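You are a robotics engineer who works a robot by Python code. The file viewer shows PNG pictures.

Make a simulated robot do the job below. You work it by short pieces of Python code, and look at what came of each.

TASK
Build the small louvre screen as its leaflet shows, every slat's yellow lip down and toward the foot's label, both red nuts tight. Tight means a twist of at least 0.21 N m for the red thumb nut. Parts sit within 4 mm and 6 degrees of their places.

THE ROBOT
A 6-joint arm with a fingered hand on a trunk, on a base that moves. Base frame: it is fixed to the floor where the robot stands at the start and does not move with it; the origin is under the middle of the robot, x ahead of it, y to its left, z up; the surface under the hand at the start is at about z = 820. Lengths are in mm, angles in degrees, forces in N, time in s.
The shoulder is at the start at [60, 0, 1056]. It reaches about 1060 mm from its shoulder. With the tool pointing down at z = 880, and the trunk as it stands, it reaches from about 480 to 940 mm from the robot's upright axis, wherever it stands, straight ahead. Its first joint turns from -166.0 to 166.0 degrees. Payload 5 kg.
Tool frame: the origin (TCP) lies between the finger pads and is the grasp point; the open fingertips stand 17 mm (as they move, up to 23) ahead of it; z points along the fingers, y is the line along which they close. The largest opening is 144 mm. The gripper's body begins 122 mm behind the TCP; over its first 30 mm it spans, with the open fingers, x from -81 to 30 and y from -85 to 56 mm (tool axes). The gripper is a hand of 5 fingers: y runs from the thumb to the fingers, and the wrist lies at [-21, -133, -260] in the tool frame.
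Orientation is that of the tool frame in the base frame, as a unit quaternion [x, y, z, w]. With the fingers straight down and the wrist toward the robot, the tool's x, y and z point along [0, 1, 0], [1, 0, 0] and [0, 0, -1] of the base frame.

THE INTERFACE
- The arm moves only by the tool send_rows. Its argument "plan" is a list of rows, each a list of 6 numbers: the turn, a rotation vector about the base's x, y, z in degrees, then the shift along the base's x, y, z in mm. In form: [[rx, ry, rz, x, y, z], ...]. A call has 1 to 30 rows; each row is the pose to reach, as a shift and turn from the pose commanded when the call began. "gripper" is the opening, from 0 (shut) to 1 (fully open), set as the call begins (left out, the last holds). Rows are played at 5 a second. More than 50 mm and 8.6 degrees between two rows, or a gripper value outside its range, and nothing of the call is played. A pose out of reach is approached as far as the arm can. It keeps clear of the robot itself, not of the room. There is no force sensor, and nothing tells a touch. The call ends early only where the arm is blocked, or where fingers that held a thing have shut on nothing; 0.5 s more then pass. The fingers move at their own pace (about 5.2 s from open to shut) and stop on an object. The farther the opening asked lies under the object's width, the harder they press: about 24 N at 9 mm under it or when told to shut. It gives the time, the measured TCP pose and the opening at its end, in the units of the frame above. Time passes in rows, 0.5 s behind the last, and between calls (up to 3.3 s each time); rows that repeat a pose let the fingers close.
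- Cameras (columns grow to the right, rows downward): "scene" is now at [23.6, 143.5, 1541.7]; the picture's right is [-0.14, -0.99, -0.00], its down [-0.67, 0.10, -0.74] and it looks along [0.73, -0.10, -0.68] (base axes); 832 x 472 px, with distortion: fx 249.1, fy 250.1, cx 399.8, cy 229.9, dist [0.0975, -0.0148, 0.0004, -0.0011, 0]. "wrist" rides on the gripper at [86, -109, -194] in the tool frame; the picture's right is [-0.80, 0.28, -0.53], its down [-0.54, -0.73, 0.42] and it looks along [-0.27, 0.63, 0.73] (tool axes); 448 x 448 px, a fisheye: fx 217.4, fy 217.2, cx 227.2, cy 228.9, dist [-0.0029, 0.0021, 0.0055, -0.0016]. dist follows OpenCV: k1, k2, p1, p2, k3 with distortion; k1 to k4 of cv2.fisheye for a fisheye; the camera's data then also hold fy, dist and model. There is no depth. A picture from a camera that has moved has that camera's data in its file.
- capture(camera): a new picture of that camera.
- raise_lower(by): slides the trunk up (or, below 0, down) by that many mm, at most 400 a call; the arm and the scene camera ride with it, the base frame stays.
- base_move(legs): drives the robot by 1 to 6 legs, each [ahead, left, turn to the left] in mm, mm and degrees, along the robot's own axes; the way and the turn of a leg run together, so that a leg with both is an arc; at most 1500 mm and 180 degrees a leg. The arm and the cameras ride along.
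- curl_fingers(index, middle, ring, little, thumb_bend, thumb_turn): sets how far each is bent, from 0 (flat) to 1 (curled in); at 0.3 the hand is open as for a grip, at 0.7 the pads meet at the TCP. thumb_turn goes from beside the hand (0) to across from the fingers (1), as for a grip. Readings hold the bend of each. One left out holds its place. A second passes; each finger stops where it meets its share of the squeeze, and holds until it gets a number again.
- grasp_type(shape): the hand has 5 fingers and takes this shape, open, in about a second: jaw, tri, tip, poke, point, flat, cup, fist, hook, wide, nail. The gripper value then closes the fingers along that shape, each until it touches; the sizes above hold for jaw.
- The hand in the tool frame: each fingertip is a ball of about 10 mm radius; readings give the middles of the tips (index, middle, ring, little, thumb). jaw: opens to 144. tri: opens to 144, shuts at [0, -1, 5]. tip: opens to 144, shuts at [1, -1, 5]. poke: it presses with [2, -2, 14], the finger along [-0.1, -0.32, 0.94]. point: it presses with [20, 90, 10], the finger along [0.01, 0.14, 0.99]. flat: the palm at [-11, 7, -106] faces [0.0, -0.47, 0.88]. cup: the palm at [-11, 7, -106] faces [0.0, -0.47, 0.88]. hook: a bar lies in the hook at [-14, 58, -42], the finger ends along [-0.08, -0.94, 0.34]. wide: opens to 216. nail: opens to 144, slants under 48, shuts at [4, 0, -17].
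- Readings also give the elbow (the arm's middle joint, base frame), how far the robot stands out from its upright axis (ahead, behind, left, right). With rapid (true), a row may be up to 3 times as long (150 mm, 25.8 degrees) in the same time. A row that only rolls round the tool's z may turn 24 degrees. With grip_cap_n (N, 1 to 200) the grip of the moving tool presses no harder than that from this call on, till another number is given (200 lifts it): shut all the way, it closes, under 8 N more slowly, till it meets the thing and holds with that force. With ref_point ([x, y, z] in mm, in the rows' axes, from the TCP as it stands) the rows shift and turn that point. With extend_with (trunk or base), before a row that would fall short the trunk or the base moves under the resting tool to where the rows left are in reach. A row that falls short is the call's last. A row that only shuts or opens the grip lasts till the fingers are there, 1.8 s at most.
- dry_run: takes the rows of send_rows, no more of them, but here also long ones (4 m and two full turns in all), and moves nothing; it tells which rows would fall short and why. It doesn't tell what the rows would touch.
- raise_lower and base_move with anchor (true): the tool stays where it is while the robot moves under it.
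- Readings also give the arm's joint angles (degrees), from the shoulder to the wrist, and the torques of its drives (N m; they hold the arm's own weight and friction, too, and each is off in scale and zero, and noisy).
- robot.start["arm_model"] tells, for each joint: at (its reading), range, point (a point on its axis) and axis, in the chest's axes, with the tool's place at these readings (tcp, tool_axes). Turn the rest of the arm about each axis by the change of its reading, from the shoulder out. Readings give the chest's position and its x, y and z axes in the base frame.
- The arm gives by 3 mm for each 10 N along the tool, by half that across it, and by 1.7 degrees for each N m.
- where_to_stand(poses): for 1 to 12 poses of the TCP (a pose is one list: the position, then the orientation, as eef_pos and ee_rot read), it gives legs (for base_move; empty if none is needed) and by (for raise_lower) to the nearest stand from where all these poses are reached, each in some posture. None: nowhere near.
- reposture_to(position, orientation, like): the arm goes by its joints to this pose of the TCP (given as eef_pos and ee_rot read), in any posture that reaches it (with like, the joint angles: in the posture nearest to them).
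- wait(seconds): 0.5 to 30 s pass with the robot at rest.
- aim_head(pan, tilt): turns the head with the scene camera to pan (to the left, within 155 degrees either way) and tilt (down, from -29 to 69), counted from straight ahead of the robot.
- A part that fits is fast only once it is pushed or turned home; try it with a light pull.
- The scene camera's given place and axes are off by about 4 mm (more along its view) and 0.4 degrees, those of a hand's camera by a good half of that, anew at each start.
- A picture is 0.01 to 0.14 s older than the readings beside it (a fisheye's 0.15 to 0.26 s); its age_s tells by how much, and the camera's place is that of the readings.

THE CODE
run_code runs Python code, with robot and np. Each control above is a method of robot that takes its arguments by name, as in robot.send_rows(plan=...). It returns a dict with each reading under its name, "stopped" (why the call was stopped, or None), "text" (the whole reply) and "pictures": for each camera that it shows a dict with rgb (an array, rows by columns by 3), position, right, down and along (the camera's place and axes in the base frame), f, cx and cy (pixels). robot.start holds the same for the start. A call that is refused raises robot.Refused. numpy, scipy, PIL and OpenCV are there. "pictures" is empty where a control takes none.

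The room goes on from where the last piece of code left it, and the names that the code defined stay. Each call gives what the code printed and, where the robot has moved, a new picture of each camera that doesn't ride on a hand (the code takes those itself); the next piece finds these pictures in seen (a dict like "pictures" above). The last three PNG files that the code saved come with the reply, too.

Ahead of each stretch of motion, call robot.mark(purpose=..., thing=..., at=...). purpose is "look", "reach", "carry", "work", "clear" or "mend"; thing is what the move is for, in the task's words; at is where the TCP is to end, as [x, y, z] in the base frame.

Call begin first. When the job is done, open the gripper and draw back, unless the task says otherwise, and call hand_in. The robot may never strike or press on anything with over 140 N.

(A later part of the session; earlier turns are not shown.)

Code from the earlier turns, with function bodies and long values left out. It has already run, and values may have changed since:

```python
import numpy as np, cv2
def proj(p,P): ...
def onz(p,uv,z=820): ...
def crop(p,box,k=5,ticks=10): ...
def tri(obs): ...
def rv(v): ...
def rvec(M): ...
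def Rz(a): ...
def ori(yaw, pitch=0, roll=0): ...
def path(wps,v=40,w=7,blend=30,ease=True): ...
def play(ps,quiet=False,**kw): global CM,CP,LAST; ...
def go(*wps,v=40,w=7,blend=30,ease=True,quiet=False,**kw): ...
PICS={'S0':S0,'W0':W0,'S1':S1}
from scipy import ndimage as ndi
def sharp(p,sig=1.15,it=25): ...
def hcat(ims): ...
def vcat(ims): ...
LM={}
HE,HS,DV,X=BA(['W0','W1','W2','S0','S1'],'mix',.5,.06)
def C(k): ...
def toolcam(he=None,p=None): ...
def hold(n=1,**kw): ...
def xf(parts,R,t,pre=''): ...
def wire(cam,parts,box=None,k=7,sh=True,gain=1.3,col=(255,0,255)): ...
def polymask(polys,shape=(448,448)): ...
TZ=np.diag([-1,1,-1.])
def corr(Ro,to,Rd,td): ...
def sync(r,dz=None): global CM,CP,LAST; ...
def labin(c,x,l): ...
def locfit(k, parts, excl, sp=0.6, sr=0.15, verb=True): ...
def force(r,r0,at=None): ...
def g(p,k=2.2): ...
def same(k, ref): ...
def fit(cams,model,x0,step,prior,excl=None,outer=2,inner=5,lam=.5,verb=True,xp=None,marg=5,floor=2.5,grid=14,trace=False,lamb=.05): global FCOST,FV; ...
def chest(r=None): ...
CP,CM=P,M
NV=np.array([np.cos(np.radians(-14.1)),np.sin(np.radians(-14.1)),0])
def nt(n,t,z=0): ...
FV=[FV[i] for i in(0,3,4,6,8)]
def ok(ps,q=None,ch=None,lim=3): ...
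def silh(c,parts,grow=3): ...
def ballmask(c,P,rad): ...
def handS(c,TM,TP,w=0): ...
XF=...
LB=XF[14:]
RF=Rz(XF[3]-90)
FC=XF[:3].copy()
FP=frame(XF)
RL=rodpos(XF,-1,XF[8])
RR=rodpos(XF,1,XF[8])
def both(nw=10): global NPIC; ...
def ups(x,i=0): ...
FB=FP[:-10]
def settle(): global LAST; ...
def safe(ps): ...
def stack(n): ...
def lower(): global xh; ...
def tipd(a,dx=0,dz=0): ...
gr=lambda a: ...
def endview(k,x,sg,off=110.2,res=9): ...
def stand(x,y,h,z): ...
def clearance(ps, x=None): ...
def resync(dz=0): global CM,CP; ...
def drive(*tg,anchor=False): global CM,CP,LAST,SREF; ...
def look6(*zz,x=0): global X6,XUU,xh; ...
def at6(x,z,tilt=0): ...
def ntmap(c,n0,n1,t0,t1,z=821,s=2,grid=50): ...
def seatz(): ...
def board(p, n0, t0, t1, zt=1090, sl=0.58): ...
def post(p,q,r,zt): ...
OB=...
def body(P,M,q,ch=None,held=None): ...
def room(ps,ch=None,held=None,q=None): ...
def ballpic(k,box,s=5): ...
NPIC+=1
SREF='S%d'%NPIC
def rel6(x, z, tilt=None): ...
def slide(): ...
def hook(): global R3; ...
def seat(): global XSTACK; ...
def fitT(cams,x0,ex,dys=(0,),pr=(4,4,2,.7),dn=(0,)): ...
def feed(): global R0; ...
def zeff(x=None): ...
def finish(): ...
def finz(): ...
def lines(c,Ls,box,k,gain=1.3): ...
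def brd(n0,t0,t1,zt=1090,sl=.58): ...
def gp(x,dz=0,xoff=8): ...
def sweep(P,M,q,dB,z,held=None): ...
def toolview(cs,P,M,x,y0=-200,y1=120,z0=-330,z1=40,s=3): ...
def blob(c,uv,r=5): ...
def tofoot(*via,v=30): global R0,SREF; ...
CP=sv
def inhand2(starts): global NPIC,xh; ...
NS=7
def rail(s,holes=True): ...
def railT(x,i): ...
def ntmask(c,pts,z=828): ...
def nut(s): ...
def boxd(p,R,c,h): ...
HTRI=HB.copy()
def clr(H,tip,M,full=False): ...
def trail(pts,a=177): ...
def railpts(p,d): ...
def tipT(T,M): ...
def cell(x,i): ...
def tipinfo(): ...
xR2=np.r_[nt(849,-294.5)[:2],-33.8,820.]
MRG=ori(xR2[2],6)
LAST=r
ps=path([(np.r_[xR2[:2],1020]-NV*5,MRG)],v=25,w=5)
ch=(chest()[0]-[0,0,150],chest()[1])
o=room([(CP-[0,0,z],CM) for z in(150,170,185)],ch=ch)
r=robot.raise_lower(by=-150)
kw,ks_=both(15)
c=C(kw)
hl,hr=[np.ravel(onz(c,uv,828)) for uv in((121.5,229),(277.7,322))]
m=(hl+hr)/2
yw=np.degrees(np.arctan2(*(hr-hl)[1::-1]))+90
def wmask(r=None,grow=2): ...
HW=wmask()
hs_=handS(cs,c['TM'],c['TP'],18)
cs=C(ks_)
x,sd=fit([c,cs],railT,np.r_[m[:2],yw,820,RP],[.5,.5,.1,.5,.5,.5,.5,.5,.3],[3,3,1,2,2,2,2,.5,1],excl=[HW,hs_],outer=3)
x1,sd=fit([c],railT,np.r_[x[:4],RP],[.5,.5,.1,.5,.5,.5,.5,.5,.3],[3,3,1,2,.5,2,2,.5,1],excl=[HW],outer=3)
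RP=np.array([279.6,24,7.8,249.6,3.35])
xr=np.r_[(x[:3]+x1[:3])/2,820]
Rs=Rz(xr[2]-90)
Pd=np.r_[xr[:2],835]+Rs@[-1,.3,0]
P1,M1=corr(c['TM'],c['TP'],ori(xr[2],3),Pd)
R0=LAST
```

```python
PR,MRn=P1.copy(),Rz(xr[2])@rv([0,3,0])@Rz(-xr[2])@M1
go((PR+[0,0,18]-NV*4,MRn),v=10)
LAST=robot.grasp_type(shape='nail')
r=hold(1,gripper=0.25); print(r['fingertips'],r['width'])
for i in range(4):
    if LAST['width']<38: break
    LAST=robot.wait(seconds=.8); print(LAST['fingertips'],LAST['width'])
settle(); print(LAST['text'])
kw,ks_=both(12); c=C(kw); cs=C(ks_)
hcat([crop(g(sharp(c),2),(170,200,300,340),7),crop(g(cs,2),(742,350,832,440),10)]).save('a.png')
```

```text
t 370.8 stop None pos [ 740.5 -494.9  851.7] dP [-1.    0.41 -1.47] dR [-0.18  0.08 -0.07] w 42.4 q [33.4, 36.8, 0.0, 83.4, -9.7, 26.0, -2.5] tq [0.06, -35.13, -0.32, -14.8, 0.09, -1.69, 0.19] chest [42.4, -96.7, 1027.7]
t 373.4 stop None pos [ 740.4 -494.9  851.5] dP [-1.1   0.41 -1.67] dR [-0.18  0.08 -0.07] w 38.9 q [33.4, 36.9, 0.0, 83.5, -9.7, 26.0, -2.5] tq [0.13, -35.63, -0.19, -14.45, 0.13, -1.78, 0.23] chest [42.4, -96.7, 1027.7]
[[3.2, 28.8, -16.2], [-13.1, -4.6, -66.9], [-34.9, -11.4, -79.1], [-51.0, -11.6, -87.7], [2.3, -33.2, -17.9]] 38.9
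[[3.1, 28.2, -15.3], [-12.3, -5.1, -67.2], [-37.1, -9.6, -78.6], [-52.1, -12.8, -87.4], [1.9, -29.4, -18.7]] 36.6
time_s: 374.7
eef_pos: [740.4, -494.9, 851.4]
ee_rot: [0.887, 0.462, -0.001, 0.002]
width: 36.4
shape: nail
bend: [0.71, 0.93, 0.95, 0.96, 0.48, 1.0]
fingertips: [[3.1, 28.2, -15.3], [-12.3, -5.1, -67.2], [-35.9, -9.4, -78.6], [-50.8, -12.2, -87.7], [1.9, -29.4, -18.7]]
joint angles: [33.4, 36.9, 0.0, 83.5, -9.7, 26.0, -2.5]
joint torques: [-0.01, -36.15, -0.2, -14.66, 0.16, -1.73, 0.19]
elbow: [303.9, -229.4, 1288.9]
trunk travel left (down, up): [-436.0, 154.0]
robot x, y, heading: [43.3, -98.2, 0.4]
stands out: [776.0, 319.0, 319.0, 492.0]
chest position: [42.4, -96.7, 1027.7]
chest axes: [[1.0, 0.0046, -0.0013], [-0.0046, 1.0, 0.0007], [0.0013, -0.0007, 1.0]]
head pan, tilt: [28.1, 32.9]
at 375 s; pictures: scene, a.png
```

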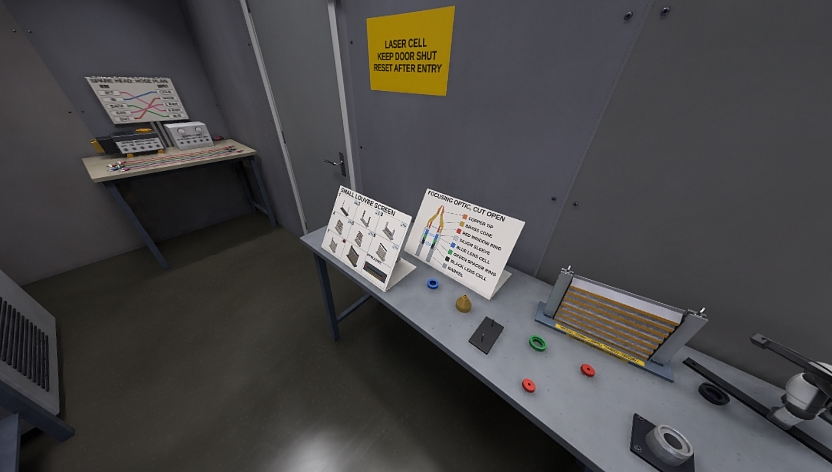

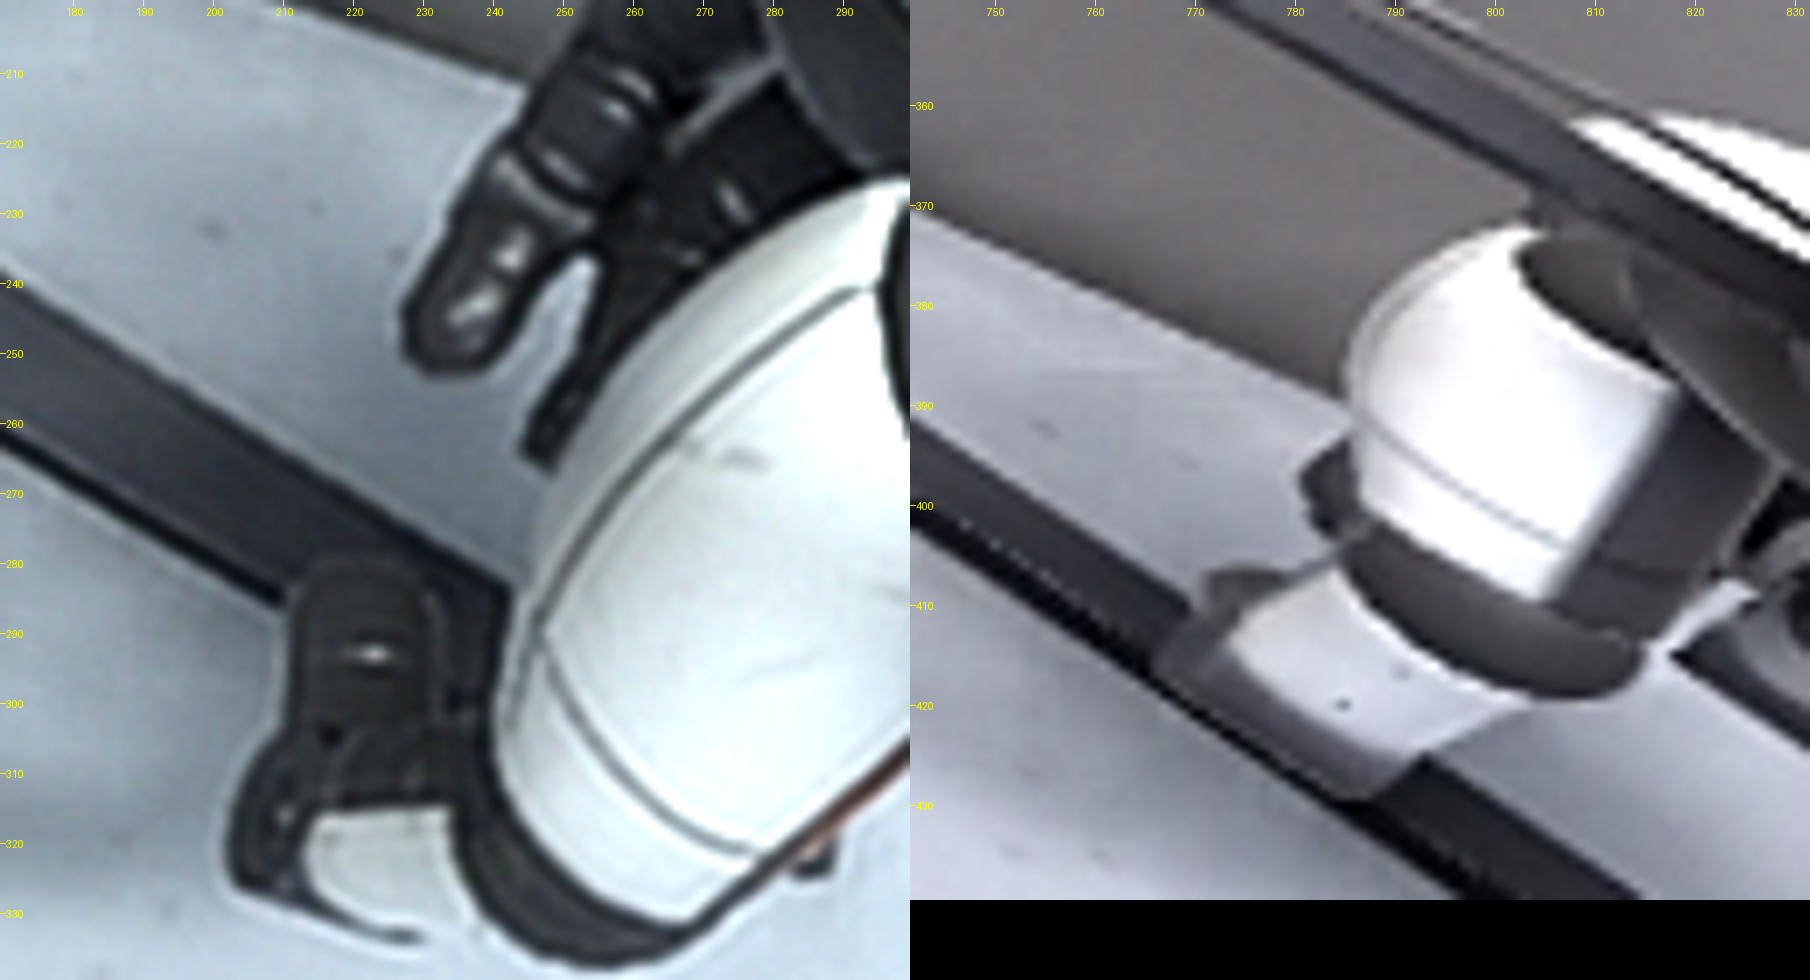

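```python
Pd=np.r_[xr[:2],821]+Rs@[2.5,.6,0]; P1,M1=corr(c['TM'],c['TP'],ori(xr[2],0),Pd); P1[2]=821.3
play(safe(path([(P1+[0,0,14],M1),(P1,M1)],v=8,blend=3))); settle(); R0=LAST
for z in(818.5,816.5,815,813.5):
    r=play([(np.r_[P1[:2],z],M1)],quiet=True); F=force(r,R0); print(z,r['eef_pos'],F,r['fingertips'][0],r['fingertips'][4])
    if F[2]>2.5: break
```

```text
plan n 6 err 0.0 smin 36 dq 1 margin 64 end [34. 40.  0. 83. -8. 23. -3.]
t 376.2 stop None pos [ 744.8 -499.2  819.9] dP [ 0.93  0.17 -1.4 ] dR [0.16 0.08 0.01] w 36.7 q [33.8, 40.2, 0.0, 82.8, -7.6, 23.4, -3.1] tq [0.04, -37.18, 0.15, -14.22, 0.29, -1.76, 0.23] chest [42.5, -96.7, 1027.7]
818.5 [743.8, -501.1, 817.6] [-0.64  0.08 -0.  ] [3.1, 28.2, -15.3] [1.9, -29.4, -18.7]
816.5 [742.8, -500.0, 815.5] [ 0.57 -0.11 -0.88] [3.1, 28.2, -15.3] [1.9, -29.4, -18.7]
815 [744.4, -499.3, 814.4] [-0.47 -0.26 -0.07] [3.1, 28.2, -15.3] [1.9, -29.4, -18.7]
813.5 [744.4, -498.8, 814.6] [-0.31 -0.71  2.89] [3.1, 28.2, -15.3] [1.9, -29.4, -18.7]
at 379 s; pictures: scene
```

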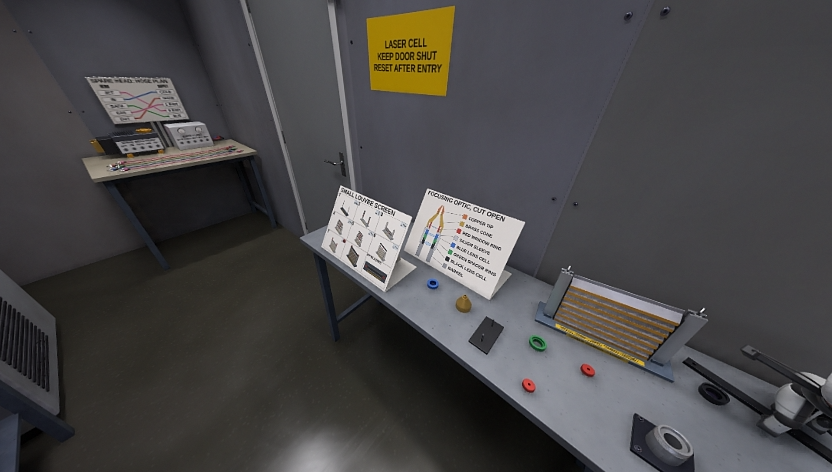

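```python
r=hold(1,gripper=0.0,grip_cap_n=5); print(r['fingertips'][0],r['fingertips'][4],force(r,R0))
w0=r['width']; settle(); print(LAST['width'],LAST['fingertips'][0],LAST['fingertips'][4])
robot.mark(purpose='carry',thing='top rail',at=[*FC[:2],1012])
r=play([(CP+[0,0,8],CM),(CP+[0,0,16],CM)]); settle(); print(LAST['width'],LAST['fingertips'][0],LAST['fingertips'][4],force(LAST,R0))
kw,ks_=both(12); same(ks_,'S113'); c=C(kw); cs=C(ks_)
def rail6(x,i=0,R=None): return xf(rail(RP),Rz(x[5]-90)@rv([x[3],x[4],0]),np.array(x[:3]))
x0=np.r_[xr[:2],835,0,0,xr[2]]
hcat([wire(c,rail6(x0),box=(90,180,320,350),k=4,gain=1.8),wire(cs,rail6(x0),box=(672,340,832,472),k=5)]).save('a.png')
```

```text
t 380.9 stop None pos [ 743.2 -498.6  813.5] dP [-0.67  0.77  0.  ] dR [0.06 0.02 0.16] w 18.9 q [33.8, 40.6, 0.0, 83.1, -7.5, 22.4, -2.7] tq [-0.31, -34.1, 0.18, -13.17, 0.09, -1.46, 0.18] chest [42.3, -96.6, 1027.7]
[4.1, 17.3, -17.2] [3.4, -23.4, -17.5] [-0.34  0.3   2.8 ]
18.8 [4.1, 17.3, -17.2] [3.4, -23.4, -17.5]
t 382.2 stop None pos [ 743.9 -499.3  827.4] dP [ 0.03  0.07 -2.1 ] dR [0.01 0.13 0.16] w 15.0 q [33.8, 39.5, 0.0, 82.7, -7.8, 24.2, -3.3] tq [0.12, -37.39, 0.2, -14.93, 0.11, -1.7, 0.27] chest [42.6, -96.8, 1027.6]
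14.9 [4.3, 16.8, -16.7] [3.2, -23.0, -16.7] [ 0.12  0.36 -1.89]
at 383 s; pictures: scene, a.png
```

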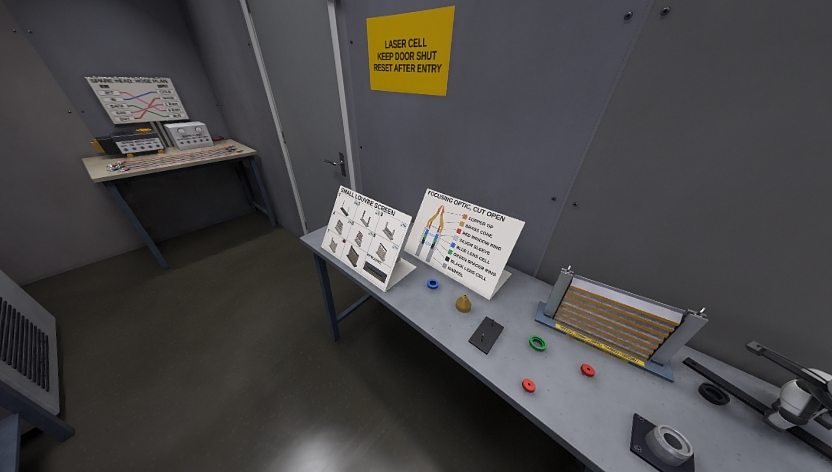

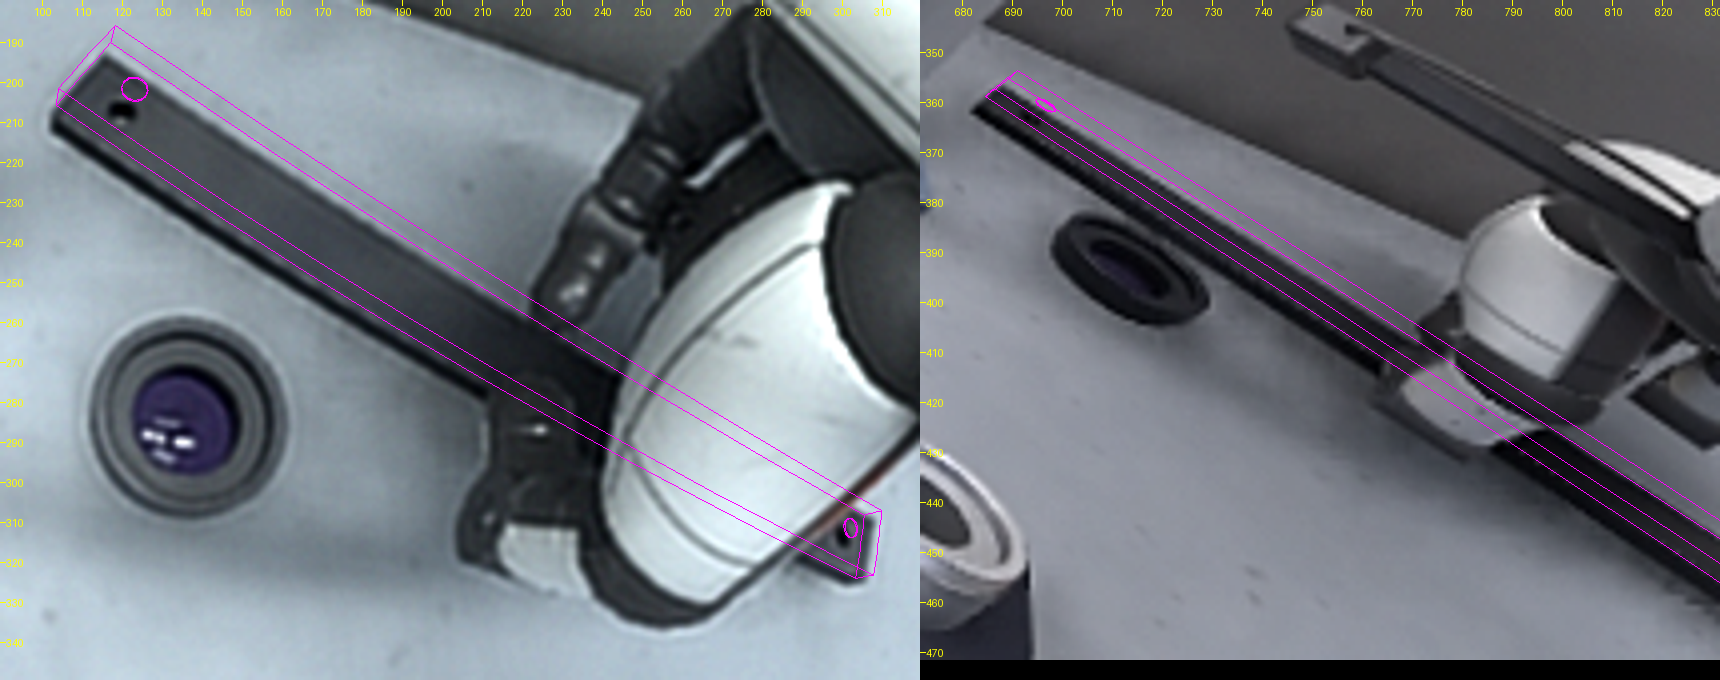

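```python
HN=polymask([np.array([[220,258],[228,236],[238,218],[252,198],[280,160],[448,160],[448,300],[330,282],[306,308],[286,324],[262,339],[235,337],[202,322],[202,305],[209,290],[210,276],[222,270],[236,274],[236,268]])],(448,448))
def railfit(kw,ks_,starts,extra=None):
    c,cs=C(kw),C(ks_); hs_=handS(cs,c['TM'],c['TP']-c['TM'][:,2]*20,14)|ballmask(cs,np.array([[2,-50,-40],[5,-55,-80]])@c['TM'].T+c['TP'],[20,26]); best=None
    ex=[HN,hs_] if extra is None else [HN|extra[0],hs_|extra[1]]
    for x0 in starts:
        x,sd=fit([c,cs],rail6,x0,[.4,.4,.4,1,.15,.15],[5,5,5,6,3,3],excl=ex,verb=False,outer=3,floor=3); cc=np.mean([np.mean(np.log(1+((v.Y-v.syn)**2).mean(1)/16)) for v in FV]); print(x,sd,round(cc,3))
        if best is None or cc<best[0]: best=(cc,x)
    return best[1]
def railpose(x): return Rz(x[5]-90)@rv([x[3],x[4],0]),np.array(x[:3])
xr6=railfit(kw,ks_,[np.r_[xr[:2]-[1,-1],z,0,a,xr[2]] for z,a in((827,-2.5),(830,-1),(824,-1.5))])
R,t=railpose(xr6); print([t+R@[s*140,0,0] for s in(-1,1)],(t-c['TP'])@c['TM'])
hcat([wire(c,rail6(xr6),box=(90,180,320,350),k=4,gain=1.8),wire(cs,rail6(xr6),box=(672,340,832,472),k=5)]).save('a.png')
```

```text
[ 744.12 -495.21  825.67    3.04   -2.53  -35.81] [0.06 0.06 0.06 0.21 0.04 0.03] 0.317
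[ 744.18 -495.32  825.57    3.46   -2.47  -35.76] [0.07 0.06 0.06 0.21 0.04 0.04] 0.316
[ 744.18 -495.28  825.55    3.04   -2.44  -35.75] [0.07 0.06 0.06 0.21 0.04 0.03] 0.314
[array([ 826.03, -381.85,  819.59]), array([ 662.33, -608.71,  831.5 ])] [ 3.3  -2.05  3.28]
at 383 s; pictures: a.png
```

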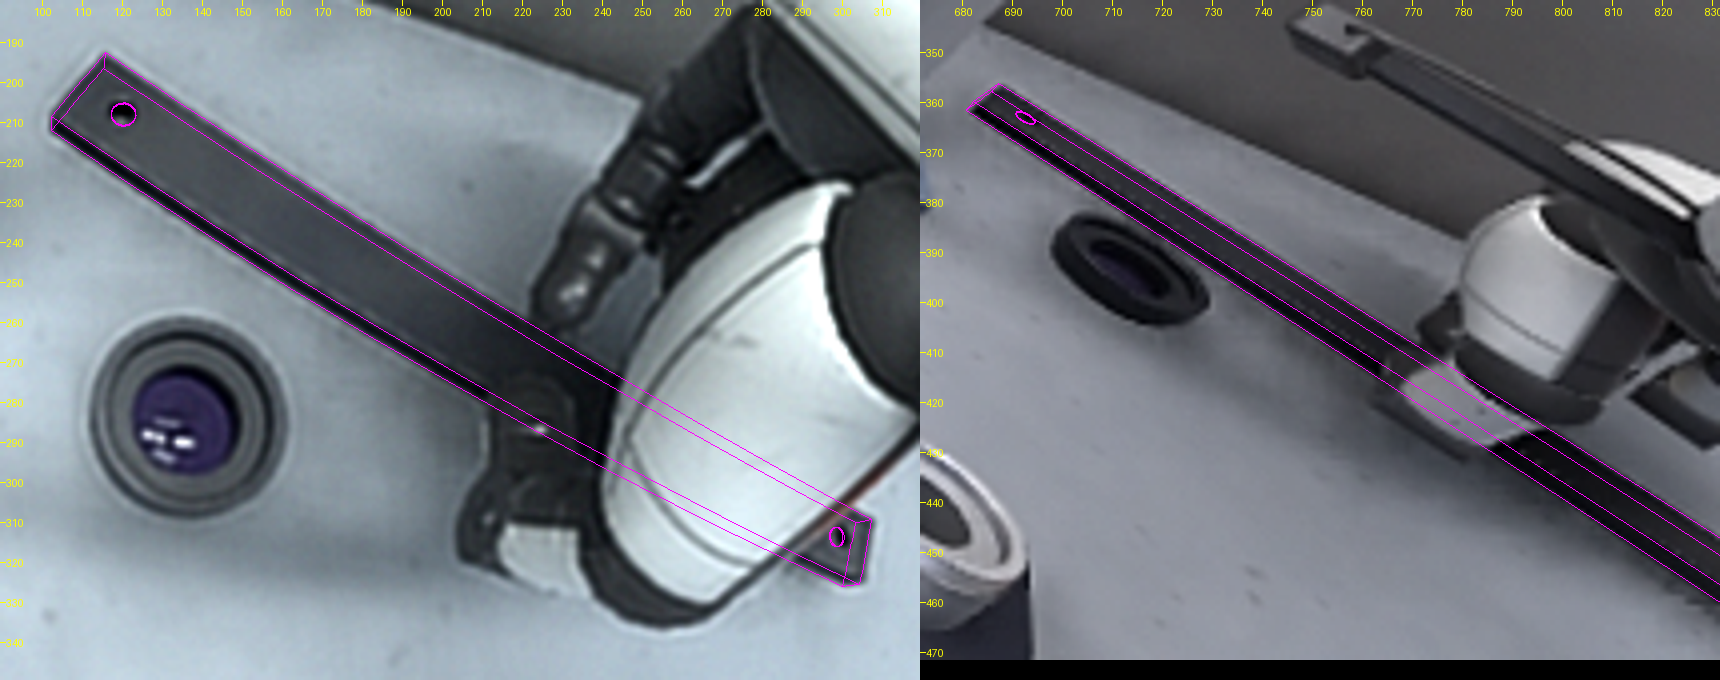

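```python
robot.mark(purpose='mend',thing='top rail',at=list(CP-[0,0,16]))
P0=CP.copy()
r=play([(P0-[0,0,z],CM) for z in(5,10,14,17)]); print(force(r,R0),r['fingertips'][0],r['fingertips'][4])
r=hold(1,gripper=0.0,grip_cap_n=200); settle(); print(LAST['width'],LAST['fingertips'][0],LAST['fingertips'][4],force(LAST,R0))
robot.mark(purpose='carry',thing='top rail',at=[*FC[:2],1012])
r=play([(CP+[0,0,z],CM) for z in(4,9,14,19,22)]); settle(); print(LAST['width'],LAST['fingertips'][0],LAST['fingertips'][4],force(LAST,R0))
kw,ks_=both(12); same(ks_,'S113'); c=C(kw); cs=C(ks_)
xr6=railfit(kw,ks_,[np.r_[xr6[:2],z,0,a,xr[2]] for z,a in((838,0),(838,-2.5),(833,-2.5),(838,2.5),(831,-4.5))])
R,t=railpose(xr6); print([t+R@[s*140,0,0] for s in(-1,1)],(t-c['TP'])@c['TM'])
hcat([wire(c,rail6(xr6),box=(90,170,330,350),k=4,gain=1.8),wire(cs,rail6(xr6),box=(672,330,832,472),k=5)]).save('a.png')
```

```text
t 383.7 stop None pos [ 744.8 -499.4  818.3] dP [ 0.93 -0.03  5.8 ] dR [-0.09 -0.18  0.16] w 16.5 q [33.8, 40.4, 0.0, 82.8, -7.6, 22.6, -2.8] tq [-0.14, -28.77, 0.36, -10.55, 0.02, -1.08, 0.11] chest [42.4, -97.8, 1026.3]
[-2.02  1.42 10.08] [4.0, 15.2, -15.2] [2.7, -24.0, -18.6]
t 384.4 stop None pos [ 744.6 -499.2  818.5] dP [0.73 0.17 6.  ] dR [-0.09 -0.18  0.16] w 15.8 q [33.8, 40.4, 0.0, 82.8, -7.6, 22.8, -2.8] tq [0.15, -29.01, 0.27, -10.54, 0.19, -1.11, 0.07] chest [42.3, -97.8, 1026.1]
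15.8 [4.0, 15.2, -15.2] [2.7, -24.0, -18.6] [-2.25  1.68 10.18]
t 386.1 stop None pos [ 743.5 -500.5  833.6] dP [-0.37 -1.13 -0.9 ] dR [0.06 0.02 0.16] w 13.6 q [33.9, 39.0, 0.0, 82.7, -7.9, 24.8, -3.7] tq [-0.22, -37.01, 0.23, -15.42, 0.22, -1.81, 0.25] chest [42.5, -97.9, 1026.7]
13.2 [4.0, 15.2, -15.2] [3.3, -23.0, -16.2] [-0.3   0.36 -1.34]
[ 743.48 -495.82  834.21    4.1    -5.74  -35.73] [0.05 0.05 0.05 0.19 0.03 0.03] 0.252
[ 743.48 -495.95  834.31    4.41   -5.78  -35.66] [0.06 0.05 0.05 0.21 0.03 0.03] 0.302
[ 743.53 -495.83  834.17    3.96   -5.78  -35.74] [0.06 0.05 0.06 0.19 0.03 0.03] 0.302
[ 733.54 -497.93  845.04  -13.63    1.81  -31.69] [0.08 0.06 0.09 0.25 0.05 0.04] 0.676
[ 743.46 -495.81  834.25    3.68   -5.78  -35.74] [0.05 0.05 0.05 0.19 0.03 0.03] 0.301
[array([ 825.23, -383.03,  820.22]), array([ 661.73, -608.61,  848.19])] [ 3.1  -2.28 -0.12]
at 387 s; pictures: scene, a.png
```

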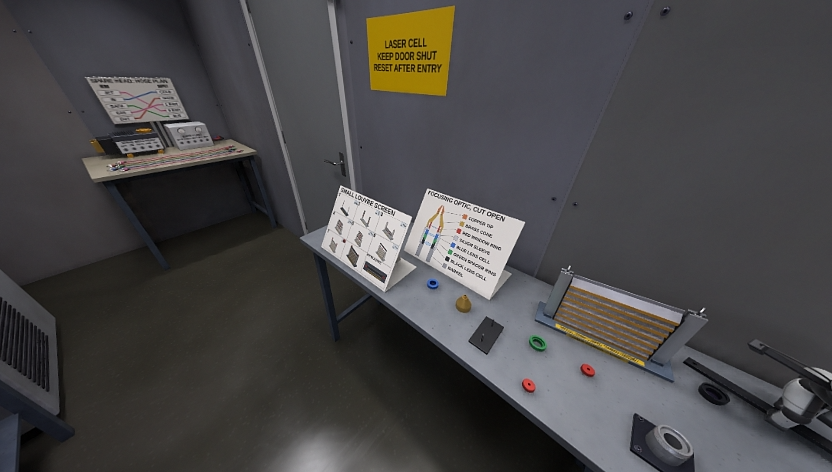

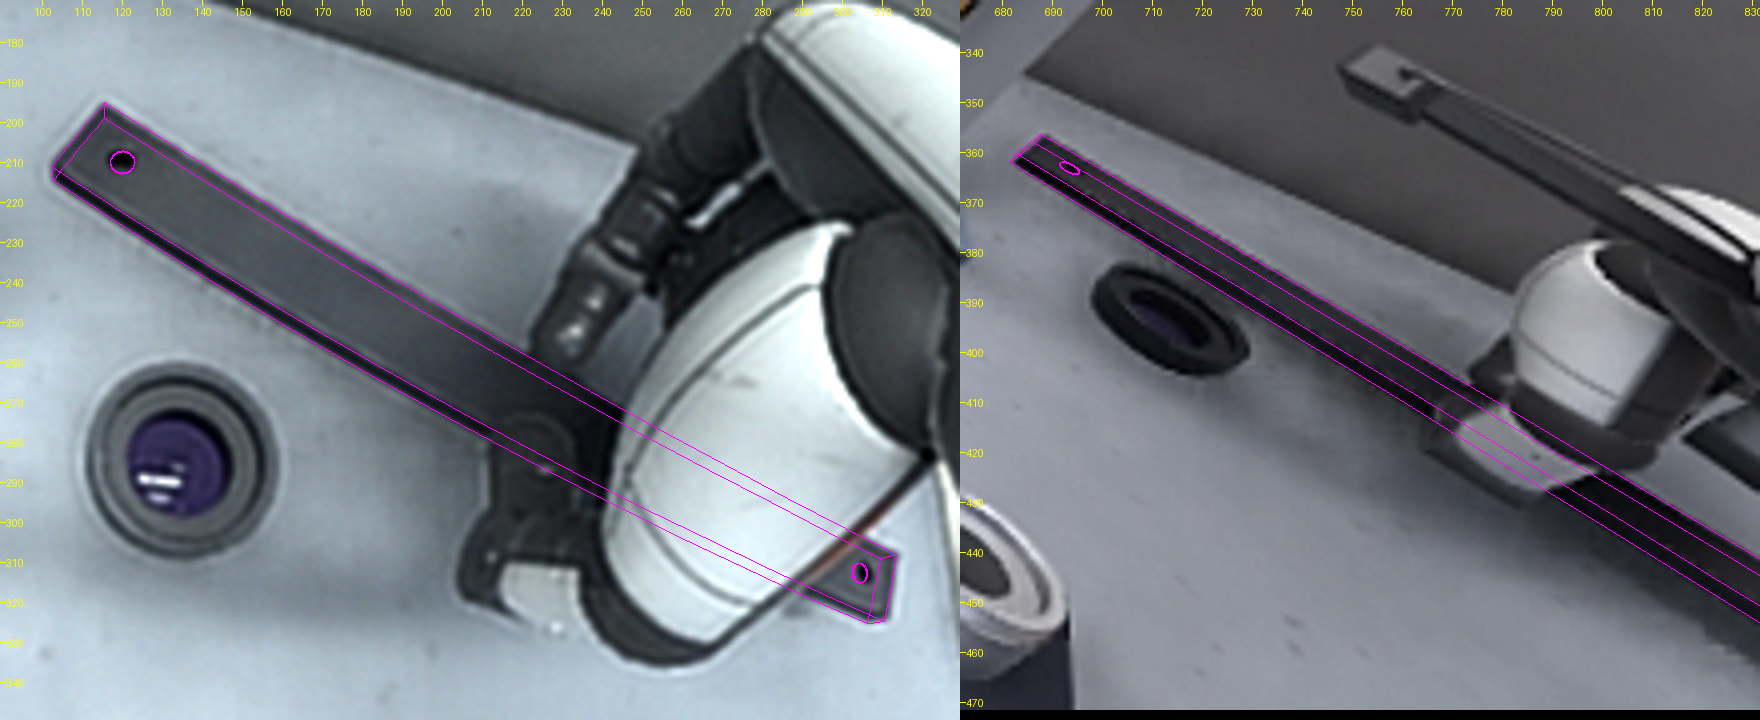

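```python
robot.mark(purpose='mend',thing='top rail',at=[*CP[:2],814])
P0=CP.copy(); print(P0)
play([(np.r_[P0[:2],z],CM) for z in(830,825,821,819.3)])
r=hold(1,gripper=0.25); print(r['width'])
M1=Rz(-.7)@CM; P1=np.r_[(P0+CM@[1.6,-1,0])[:2],813.]
r=play([(P1+[0,0,3],M1),(P1,M1)]); print(force(r,R0),r['fingertips'][0],r['fingertips'][4])
r=hold(1,gripper=0.0); settle(); print(LAST['width'],LAST['fingertips'][0],LAST['fingertips'][4],force(LAST,R0),LAST['eef_pos'])
r=play([(CP+[0,0,z],CM) for z in(4,9,13,16)]); settle(); print(LAST['width'],LAST['fingertips'][0],LAST['fingertips'][4],force(LAST,R0))
kw,ks_=both(12); same(ks_,'S113'); c=C(kw); cs=C(ks_)
xr6=railfit(kw,ks_,[np.r_[xr6[:2],z,0,a,xr6[5]] for z,a in((833,0),(830,-3),(830,3),(826,2.5))])
R,t=railpose(xr6); print([t+R@[s*140,0,0] for s in(-1,1)],(t-c['TP'])@c['TM'])
hcat([wire(c,rail6(xr6),box=(90,170,330,350),k=4,gain=1.8),wire(cs,rail6(xr6),box=(672,330,832,472),k=5)]).save('a.png')
```

```text
[ 743.87 -499.37  834.5 ]
t 387.7 stop None pos [ 743.3 -499.8  820.9] dP [-0.57 -0.43  1.6 ] dR [ 0.22 -0.02  0.16] w 13.2 q [33.8, 40.2, 0.0, 82.8, -7.4, 23.2, -3.2] tq [1.05, -33.98, 0.4, -13.46, 0.16, -1.63, 0.07] chest [42.2, -97.7, 1026.8]
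t 389.4 stop None pos [ 741.8 -499.9  817.6] dP [-2.07 -0.53 -1.7 ] dR [0.06 0.02 0.16] w 36.4 q [33.8, 40.2, 0.0, 83.0, -7.6, 23.0, -3.0] tq [0.16, -36.6, 0.19, -14.24, 0.2, -1.72, 0.21] chest [42.4, -97.8, 1026.7]
36.4
t 390.1 stop None pos [ 743.  -498.   814.5] dP [-0.97 -0.52  1.5 ] dR [-0.34 -0.18 -0.06] w 37.0 q [33.4, 40.2, 0.0, 83.9, -10.1, 21.5, 1.1] tq [-0.14, -34.21, 0.28, -12.03, 0.05, -1.23, 0.12] chest [42.3, -97.7, 1026.8]
[ 0.88 -0.1   3.16] [3.8, 28.5, -16.3] [3.2, -29.5, -18.4]
t 391.8 stop None pos [ 742.3 -498.7  812.8] dP [-1.67 -1.22 -0.2 ] dR [-0.29 -0.03 -0.06] w 18.8 q [33.4, 40.3, 0.0, 83.8, -10.2, 21.6, 1.1] tq [-0.81, -34.39, -0.25, -13.34, 0.12, -1.48, 0.24] chest [42.1, -97.7, 1026.7]
18.6 [4.9, 16.8, -17.4] [3.6, -21.9, -18.2] [-1.66  0.4   3.9 ] [742.4, -498.7, 812.8]
t 393.5 stop None pos [ 743.8 -497.2  828.2] dP [-0.17  0.28 -0.8 ] dR [-0.09 -0.18 -0.06] w 18.0 q [33.4, 39.2, 0.0, 83.2, -10.3, 23.8, 0.1] tq [-0.18, -37.28, 0.38, -15.32, 0.16, -1.88, 0.23] chest [42.5, -97.8, 1026.7]
18.0 [4.9, 16.8, -17.4] [3.6, -21.9, -18.2] [-0.85  0.2  -1.22]
[ 745.05 -494.6   834.7     2.45   -1.46  -36.2 ] [0.07 0.06 0.07 0.24 0.04 0.03] 0.396
[ 745.06 -494.61  834.68    2.37   -1.47  -36.21] [0.07 0.06 0.07 0.24 0.04 0.03] 0.399
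[ 745.13 -494.62  834.61    2.49   -1.46  -36.2 ] [0.07 0.06 0.07 0.24 0.04 0.03] 0.396
[ 745.09 -494.63  834.58    2.63   -1.41  -36.21] [0.07 0.06 0.07 0.24 0.04 0.03] 0.396
[array([ 827.77, -381.71,  831.13]), array([ 662.32, -607.49,  838.28])] [ 3.1  -0.68 -6.21]
at 394 s; pictures: scene, a.png
```

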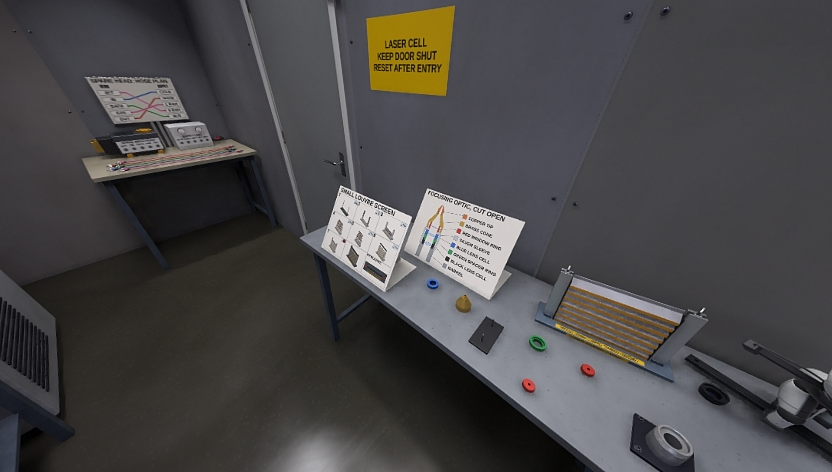

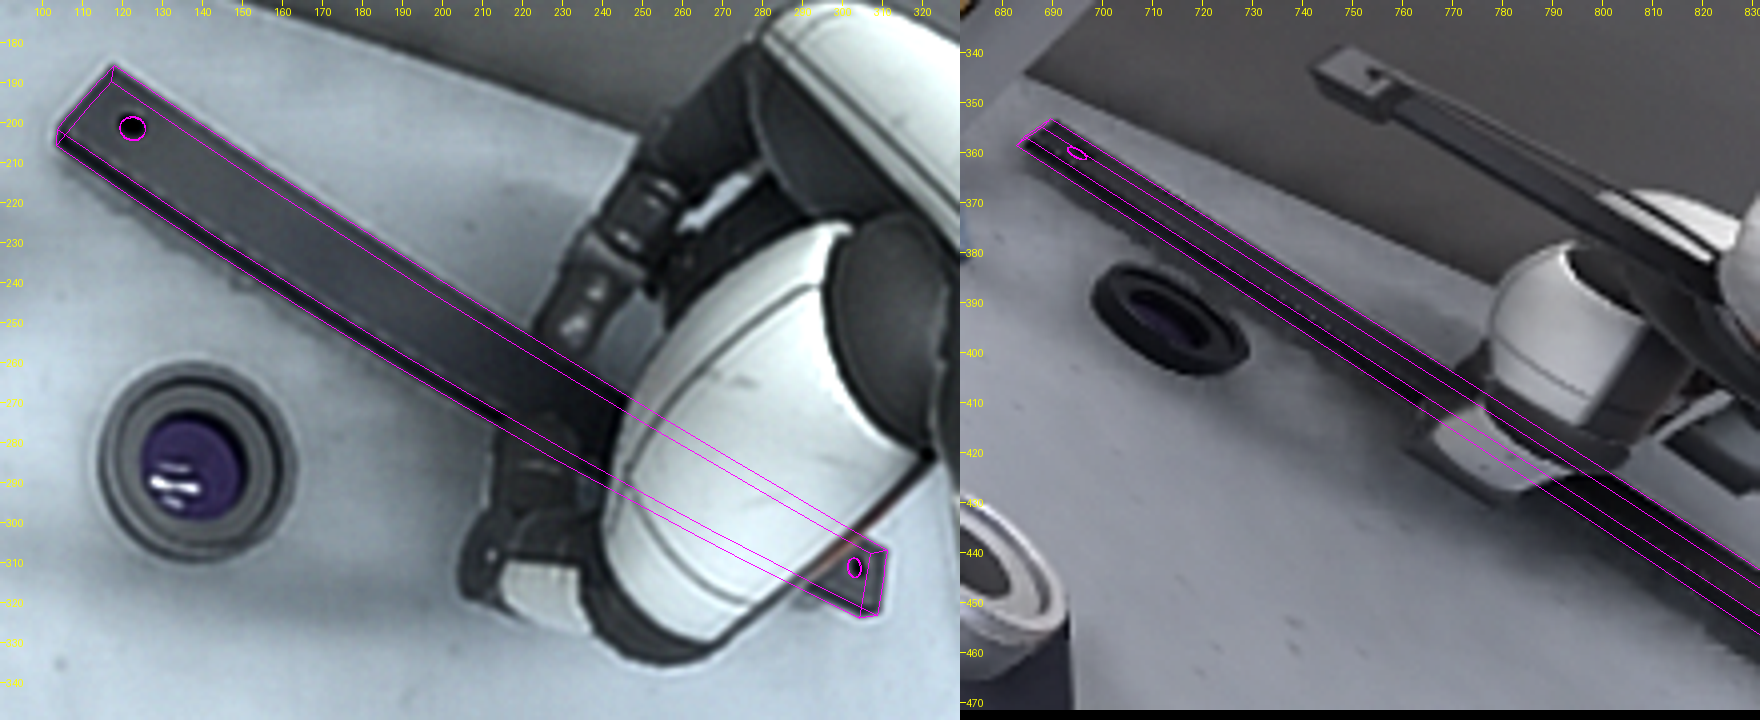

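```python
LAST=robot.wait(seconds=2); print(LAST['width'],LAST['fingertips'][0],LAST['fingertips'][4])
kw,ks_=both(12); same(ks_,'S113'); c=C(kw); cs=C(ks_)
xr6=railfit(kw,ks_,[xr6]); R,t=railpose(xr6); print([t+R@[s*140,0,0] for s in(-1,1)],(t-c['TP'])@c['TM'])
```

```text
18.0 [4.9, 16.8, -17.4] [3.6, -21.9, -18.2]
[ 744.99 -494.59  834.67    2.42   -1.47  -36.21] [0.07 0.06 0.07 0.24 0.04 0.04] 0.398
[array([ 827.74, -381.72,  831.09]), array([ 662.25, -607.47,  838.25])] [ 3.09 -0.71 -6.22]
at 396 s; pictures: scene
```

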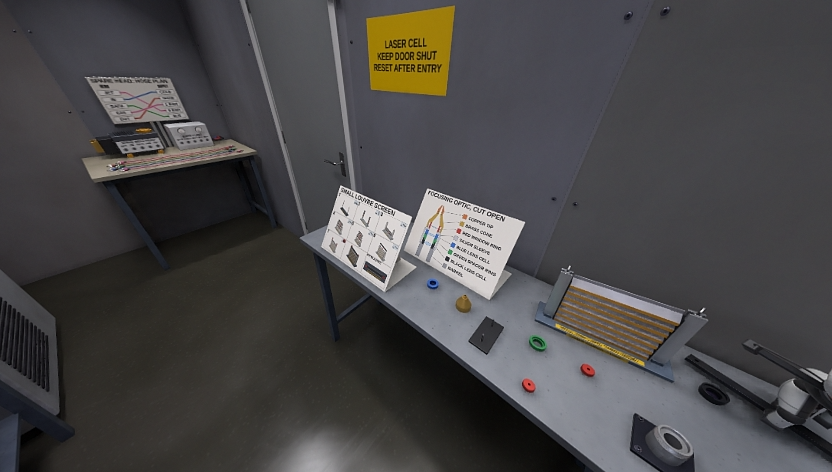

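```python
def smooth(wps,v=20,w=3,blend=30):
    fine=path(wps,v/8,w/8,blend,ease=False); fine=[(CP,CM)]+fine; n=int(np.ceil(len(fine)/8))+3; wt=np.ones(n); wt[:3]=[.2,.5,.8]; wt[-3:]=[.75,.45,.2]
    s=np.cumsum(wt)/wt.sum()*(len(fine)-1); out=[]
    for a in s:
        i=min(int(a),len(fine)-2); f=a-i; out.append((fine[i][0]*(1-f)+fine[i+1][0]*f,rv(f*rvec(fine[i+1][1]@fine[i][1].T))@fine[i][1]))
    return out
HB=np.vstack([[(4,17,-17,10),(-12,-5,-67,10),(3,-22,-18,10),(6,42,-30,12),(-12,22,-50,12),(10,64,-55,13),(-13,46,-46,13)],HTRI[7:13],[(2,-50,-30,14),(6,-55,-65,18)],HTRI[15:]])
R,t=railpose(xr6); Pn,Mn=corr(R,t,RF,np.r_[FC[:2],1070]); print(Pn)
robot.mark(purpose='carry',thing='top rail',at=[*FC[:2],1012])
ps=smooth([(CP+[0,0,40],None),(np.r_[(CP-NV*25)[:2],1068],Rz(8)@CM),(Pn,Mn)],v=24,w=2.5,blend=25); room(ps)
RHr,THr=c['TM'].T@R,(t-c['TP'])@c['TM']
def railclr(ps): 
    L=np.array([[a,b,0] for a in np.linspace(-140,140,57) for b in(-12,12)])@RHr.T+THr
    return {k:round(min(OB[k](L@M.T+P).min() for P,M in ps)) for k in('wall','upL','upR','scr','cell','pin')}
o=railclr(ps); print(o); assert min(o.values())>12
play(safe(ps)); settle(); R0=LAST; print(LAST['width'])
kw,ks_=both(15); same(ks_,'S113'); c=C(kw); cs=C(ks_); KR=NPIC
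x0=np.r_[FC[:2],1070,0,0,-5.67]
hcat([wire(c,rail6(x0)+ups(np.zeros(6))[3:5]+ups(np.zeros(6))[8:],box=(90,170,330,350),k=4,gain=1.6),wire(cs,rail6(x0),box=(550,240,730,340),k=5)]).save('a.png')
```

```text
[ 786.86 -188.47 1064.23]
{'wall': (35, 0, 5), 'upL': (116, 26, 0), 'upR': (28, 19, 0), 'scr': (48, 0, 20), 'foot': (122, 0, 13), 'cell': (40, 0, 13), 'pin': (128, 2, 10)}
{'wall': 47, 'upL': 28, 'upR': 27, 'scr': 38, 'cell': 26, 'pin': 85}
plan n 27 err 0.0 smin 38 dq 3 margin 64 end [ 11.  20.   0.  77.  -9.  56. -23.]
t 402.6 stop None pos [ 786.  -188.3 1063.4] dP [-0.86  0.17 -0.83] dR [-0.23 -0.07  0.04] w 17.6 q [11.4, 20.0, 0.0, 77.9, -8.4, 55.9, -23.2] tq [0.49, -31.51, -0.39, -16.5, 0.71, -1.65, 0.18] chest [43.0, -97.4, 1027.5]
17.6
at 403 s; pictures: scene, a.png
```

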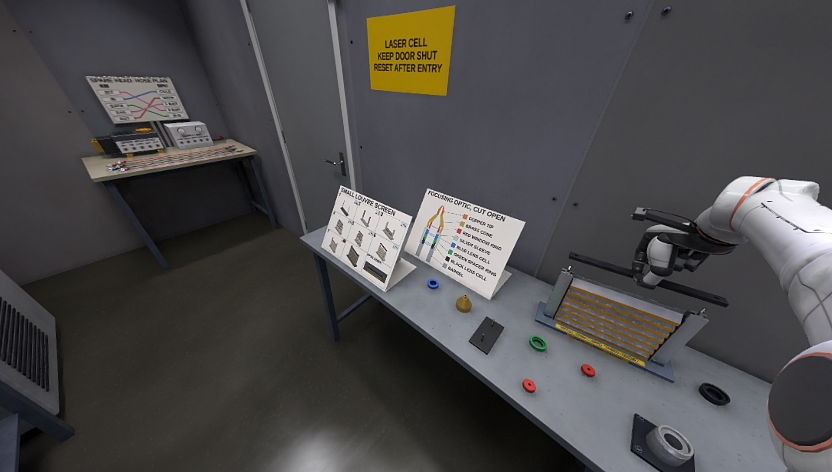

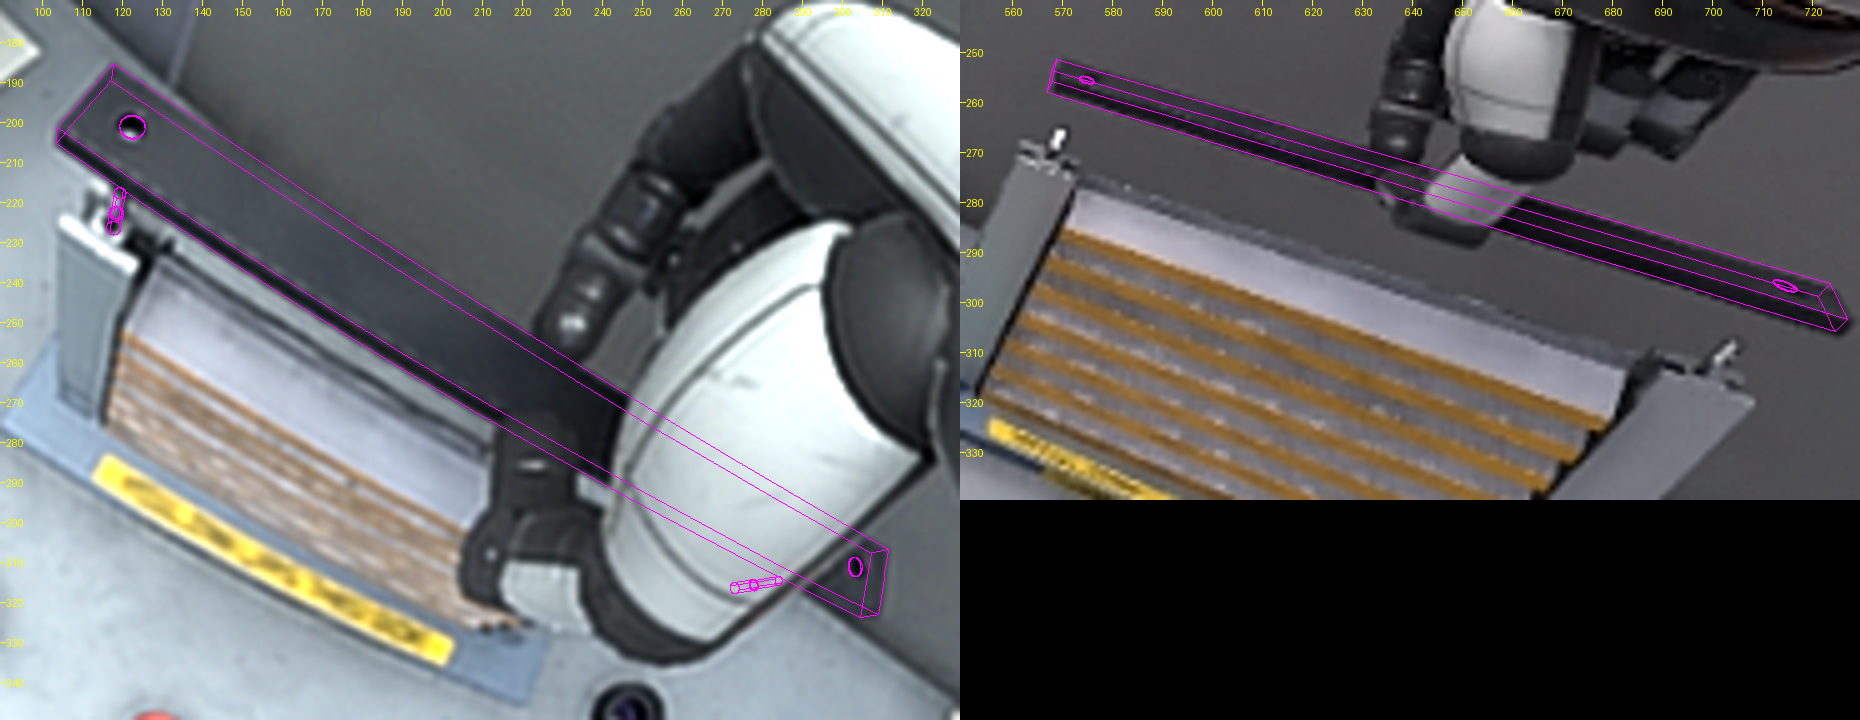

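```python
def tipspot(c,P,r):
    u=proj(c,P)[0]; a=(sharp(c) if c['model']=='fisheye' else c)['rgb'].astype(float).min(2); x,y=u.round().astype(int); w=a[y-r:y+r+1,x-r:x+r+1]; yy,xx=np.mgrid[y-r:y+r+1,x-r:x+r+1]
    u0,u1=proj(c,[P-[0,0,7],P+[0,0,7]]); d=u1-u0; f=np.clip(((xx-u0[0])*d[0]+(yy-u0[1])*d[1])/(d@d),0,1); dist=np.hypot(xx-u0[0]-f*d[0],yy-u0[1]-f*d[1]); m=dist<(2.6 if c['model']=='fisheye' else 1.6)
    ww=np.clip(w-(np.median(w[m])*.5+w[m].max()*.25+w[m].min()*.25),0,None)*m; return np.array([(ww*xx).sum(),(ww*yy).sum()])/ww.sum()
for nm,Q in(('L',RL),('R',RR)):
    P=np.r_[Q[:2],1035.]; obs=[]
    for k in(57,69,78,79,89,100,101,102,104,105):
        for pre in'WS': cc=C(pre+str(k)); obs.append((cc,tipspot(cc,P,9)))
    X,res=tri(obs); print(nm,RF.T@(X-P),np.round(np.std(res,0),2))
    uv=tipspot(cs,P,9); print('   now scene',uv-proj(cs,X)[0], RF.T@(np.ravel(onz(cs,uv,X[2]))-P))
def railmeas(x0,pic=True):
    global xr6,RH6
    kw,ks_='W%d'%NPIC,'S%d'%NPIC; same(ks_,SREF); c=C(kw)
    locfit(kw,FP+stack(7)[-6:],HN|silh(c,rail6(x0)[:1],4)|(silh(c,stack(6),3)&~silh(c,stack(7)[-6:],1))|labin(c,XF,LB),verb=False); c,cs=C(kw),C(ks_)
    hs_=handS(cs,c['TM'],c['TP']-c['TM'][:,2]*20,10)|ballmask(cs,np.array([[2,-50,-35],[5,-55,-80]])@c['TM'].T+c['TP'],[18,26])
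    x,sd=fit([c,cs],lambda x,i:rail6(x)+ups(np.array([-.2,.1,.3,.7,.4,-1.5])),x0,[.4,.4,.4,1,.15,.15],[5,5,5,4,3,3],excl=[HN,hs_],verb=False,outer=2,inner=6,floor=3)
    xr6=x; R,t=railpose(x); RH6=[RF.T@(t+R@[s*124.7,0,0]-np.r_[Q[:2],1043]) for s,Q in((-1,RL),(1,RR))]
    print('holes',*RH6,'roll',x[3].round(1),'in hand',(t-c['TP'])@c['TM'],rvec(c['TM'].T@R@TZ),'dv',DV[kw])
    if pic:
        ims=[]
        for cc,Q,h,k in((c,RL,22,10),(cs,RL,11,20),(c,RR,22,10),(cs,RR,16,14)):
            u=proj(cc,np.r_[Q[:2],(x[2]+1043)/2])[0].astype(int); bx=tuple(int(v) for v in(u[0]-h,u[1]-h,u[0]+h,u[1]+h)); U=ups(np.zeros(6))
            ims.append(vcat([crop(g(sharp(cc) if cc is c else cc,2.2),bx,k),wire(cc,rail6(x)+[U[4],U[9]],box=bx,k=k,gain=2.2)]))
        hcat(ims).save('b.png')
def silh(c,parts,grow=3):
    m=np.zeros(c['rgb'].shape[:2],np.uint8)
    for q in parts:
        V=q['V']; n=len(V)//2
        if np.linalg.norm(V[0]-V[n])>100:
            for f in np.linspace(0,1,13)[:-1]:
                u=proj(c,np.vstack([V[:n]+(V[n:]-V[:n])*g_ for g_ in(f,f+1/12)])); cv2.fillConvexPoly(m,cv2.convexHull(u.round().astype(np.int32)),1)
        else: cv2.fillConvexPoly(m,cv2.convexHull(proj(c,V).round().astype(np.int32)),1)
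    return ndi.binary_dilation(m>0,iterations=grow)
locfit(ks_,FB+FP[-10:]+stack(7)[-6:],handS(cs,c['TM'],c['TP'])|(silh(cs,stack(6),2)&~silh(cs,stack(7)[-6:],1))|labin(cs,XF,LB)); SREF=ks_; cs=C(ks_)
for Q in(RL,RR): P=np.r_[Q[:2],1035.]; print(RF.T@(np.ravel(onz(cs,tipspot(cs,P,9),1035))-P))
railmeas(x0)
```

```text
L [-0.42 -1.27 -0.06] [0.32 0.5 ]
   now scene [ 0.1  -0.11] [-0.23 -0.55 -0.06]
R [ 0.27 -0.32 -0.6 ] [0.44 0.25]
   now scene [0.49 0.27] [ 0.93 -0.76 -0.6 ]
S119 d [ 0.54 -0.19  0.02  0.01  0.02  0.  ] -> [ 0.29 -0.33  0.53  0.09 -0.   -0.06]
[-0.29 -0.71  0.  ]
[ 0.3  -1.76  0.  ]
holes [ 1.74 -2.31 30.01] [ 1.74 -1.23 25.85] roll 0.8 in hand [ 2.64 -2.02 -8.16] [-3.18 -0.74  0.24] dv [-0.54 -1.18 -1.22  0.04 -0.07  0.01]
at 403 s; pictures: b.png
```

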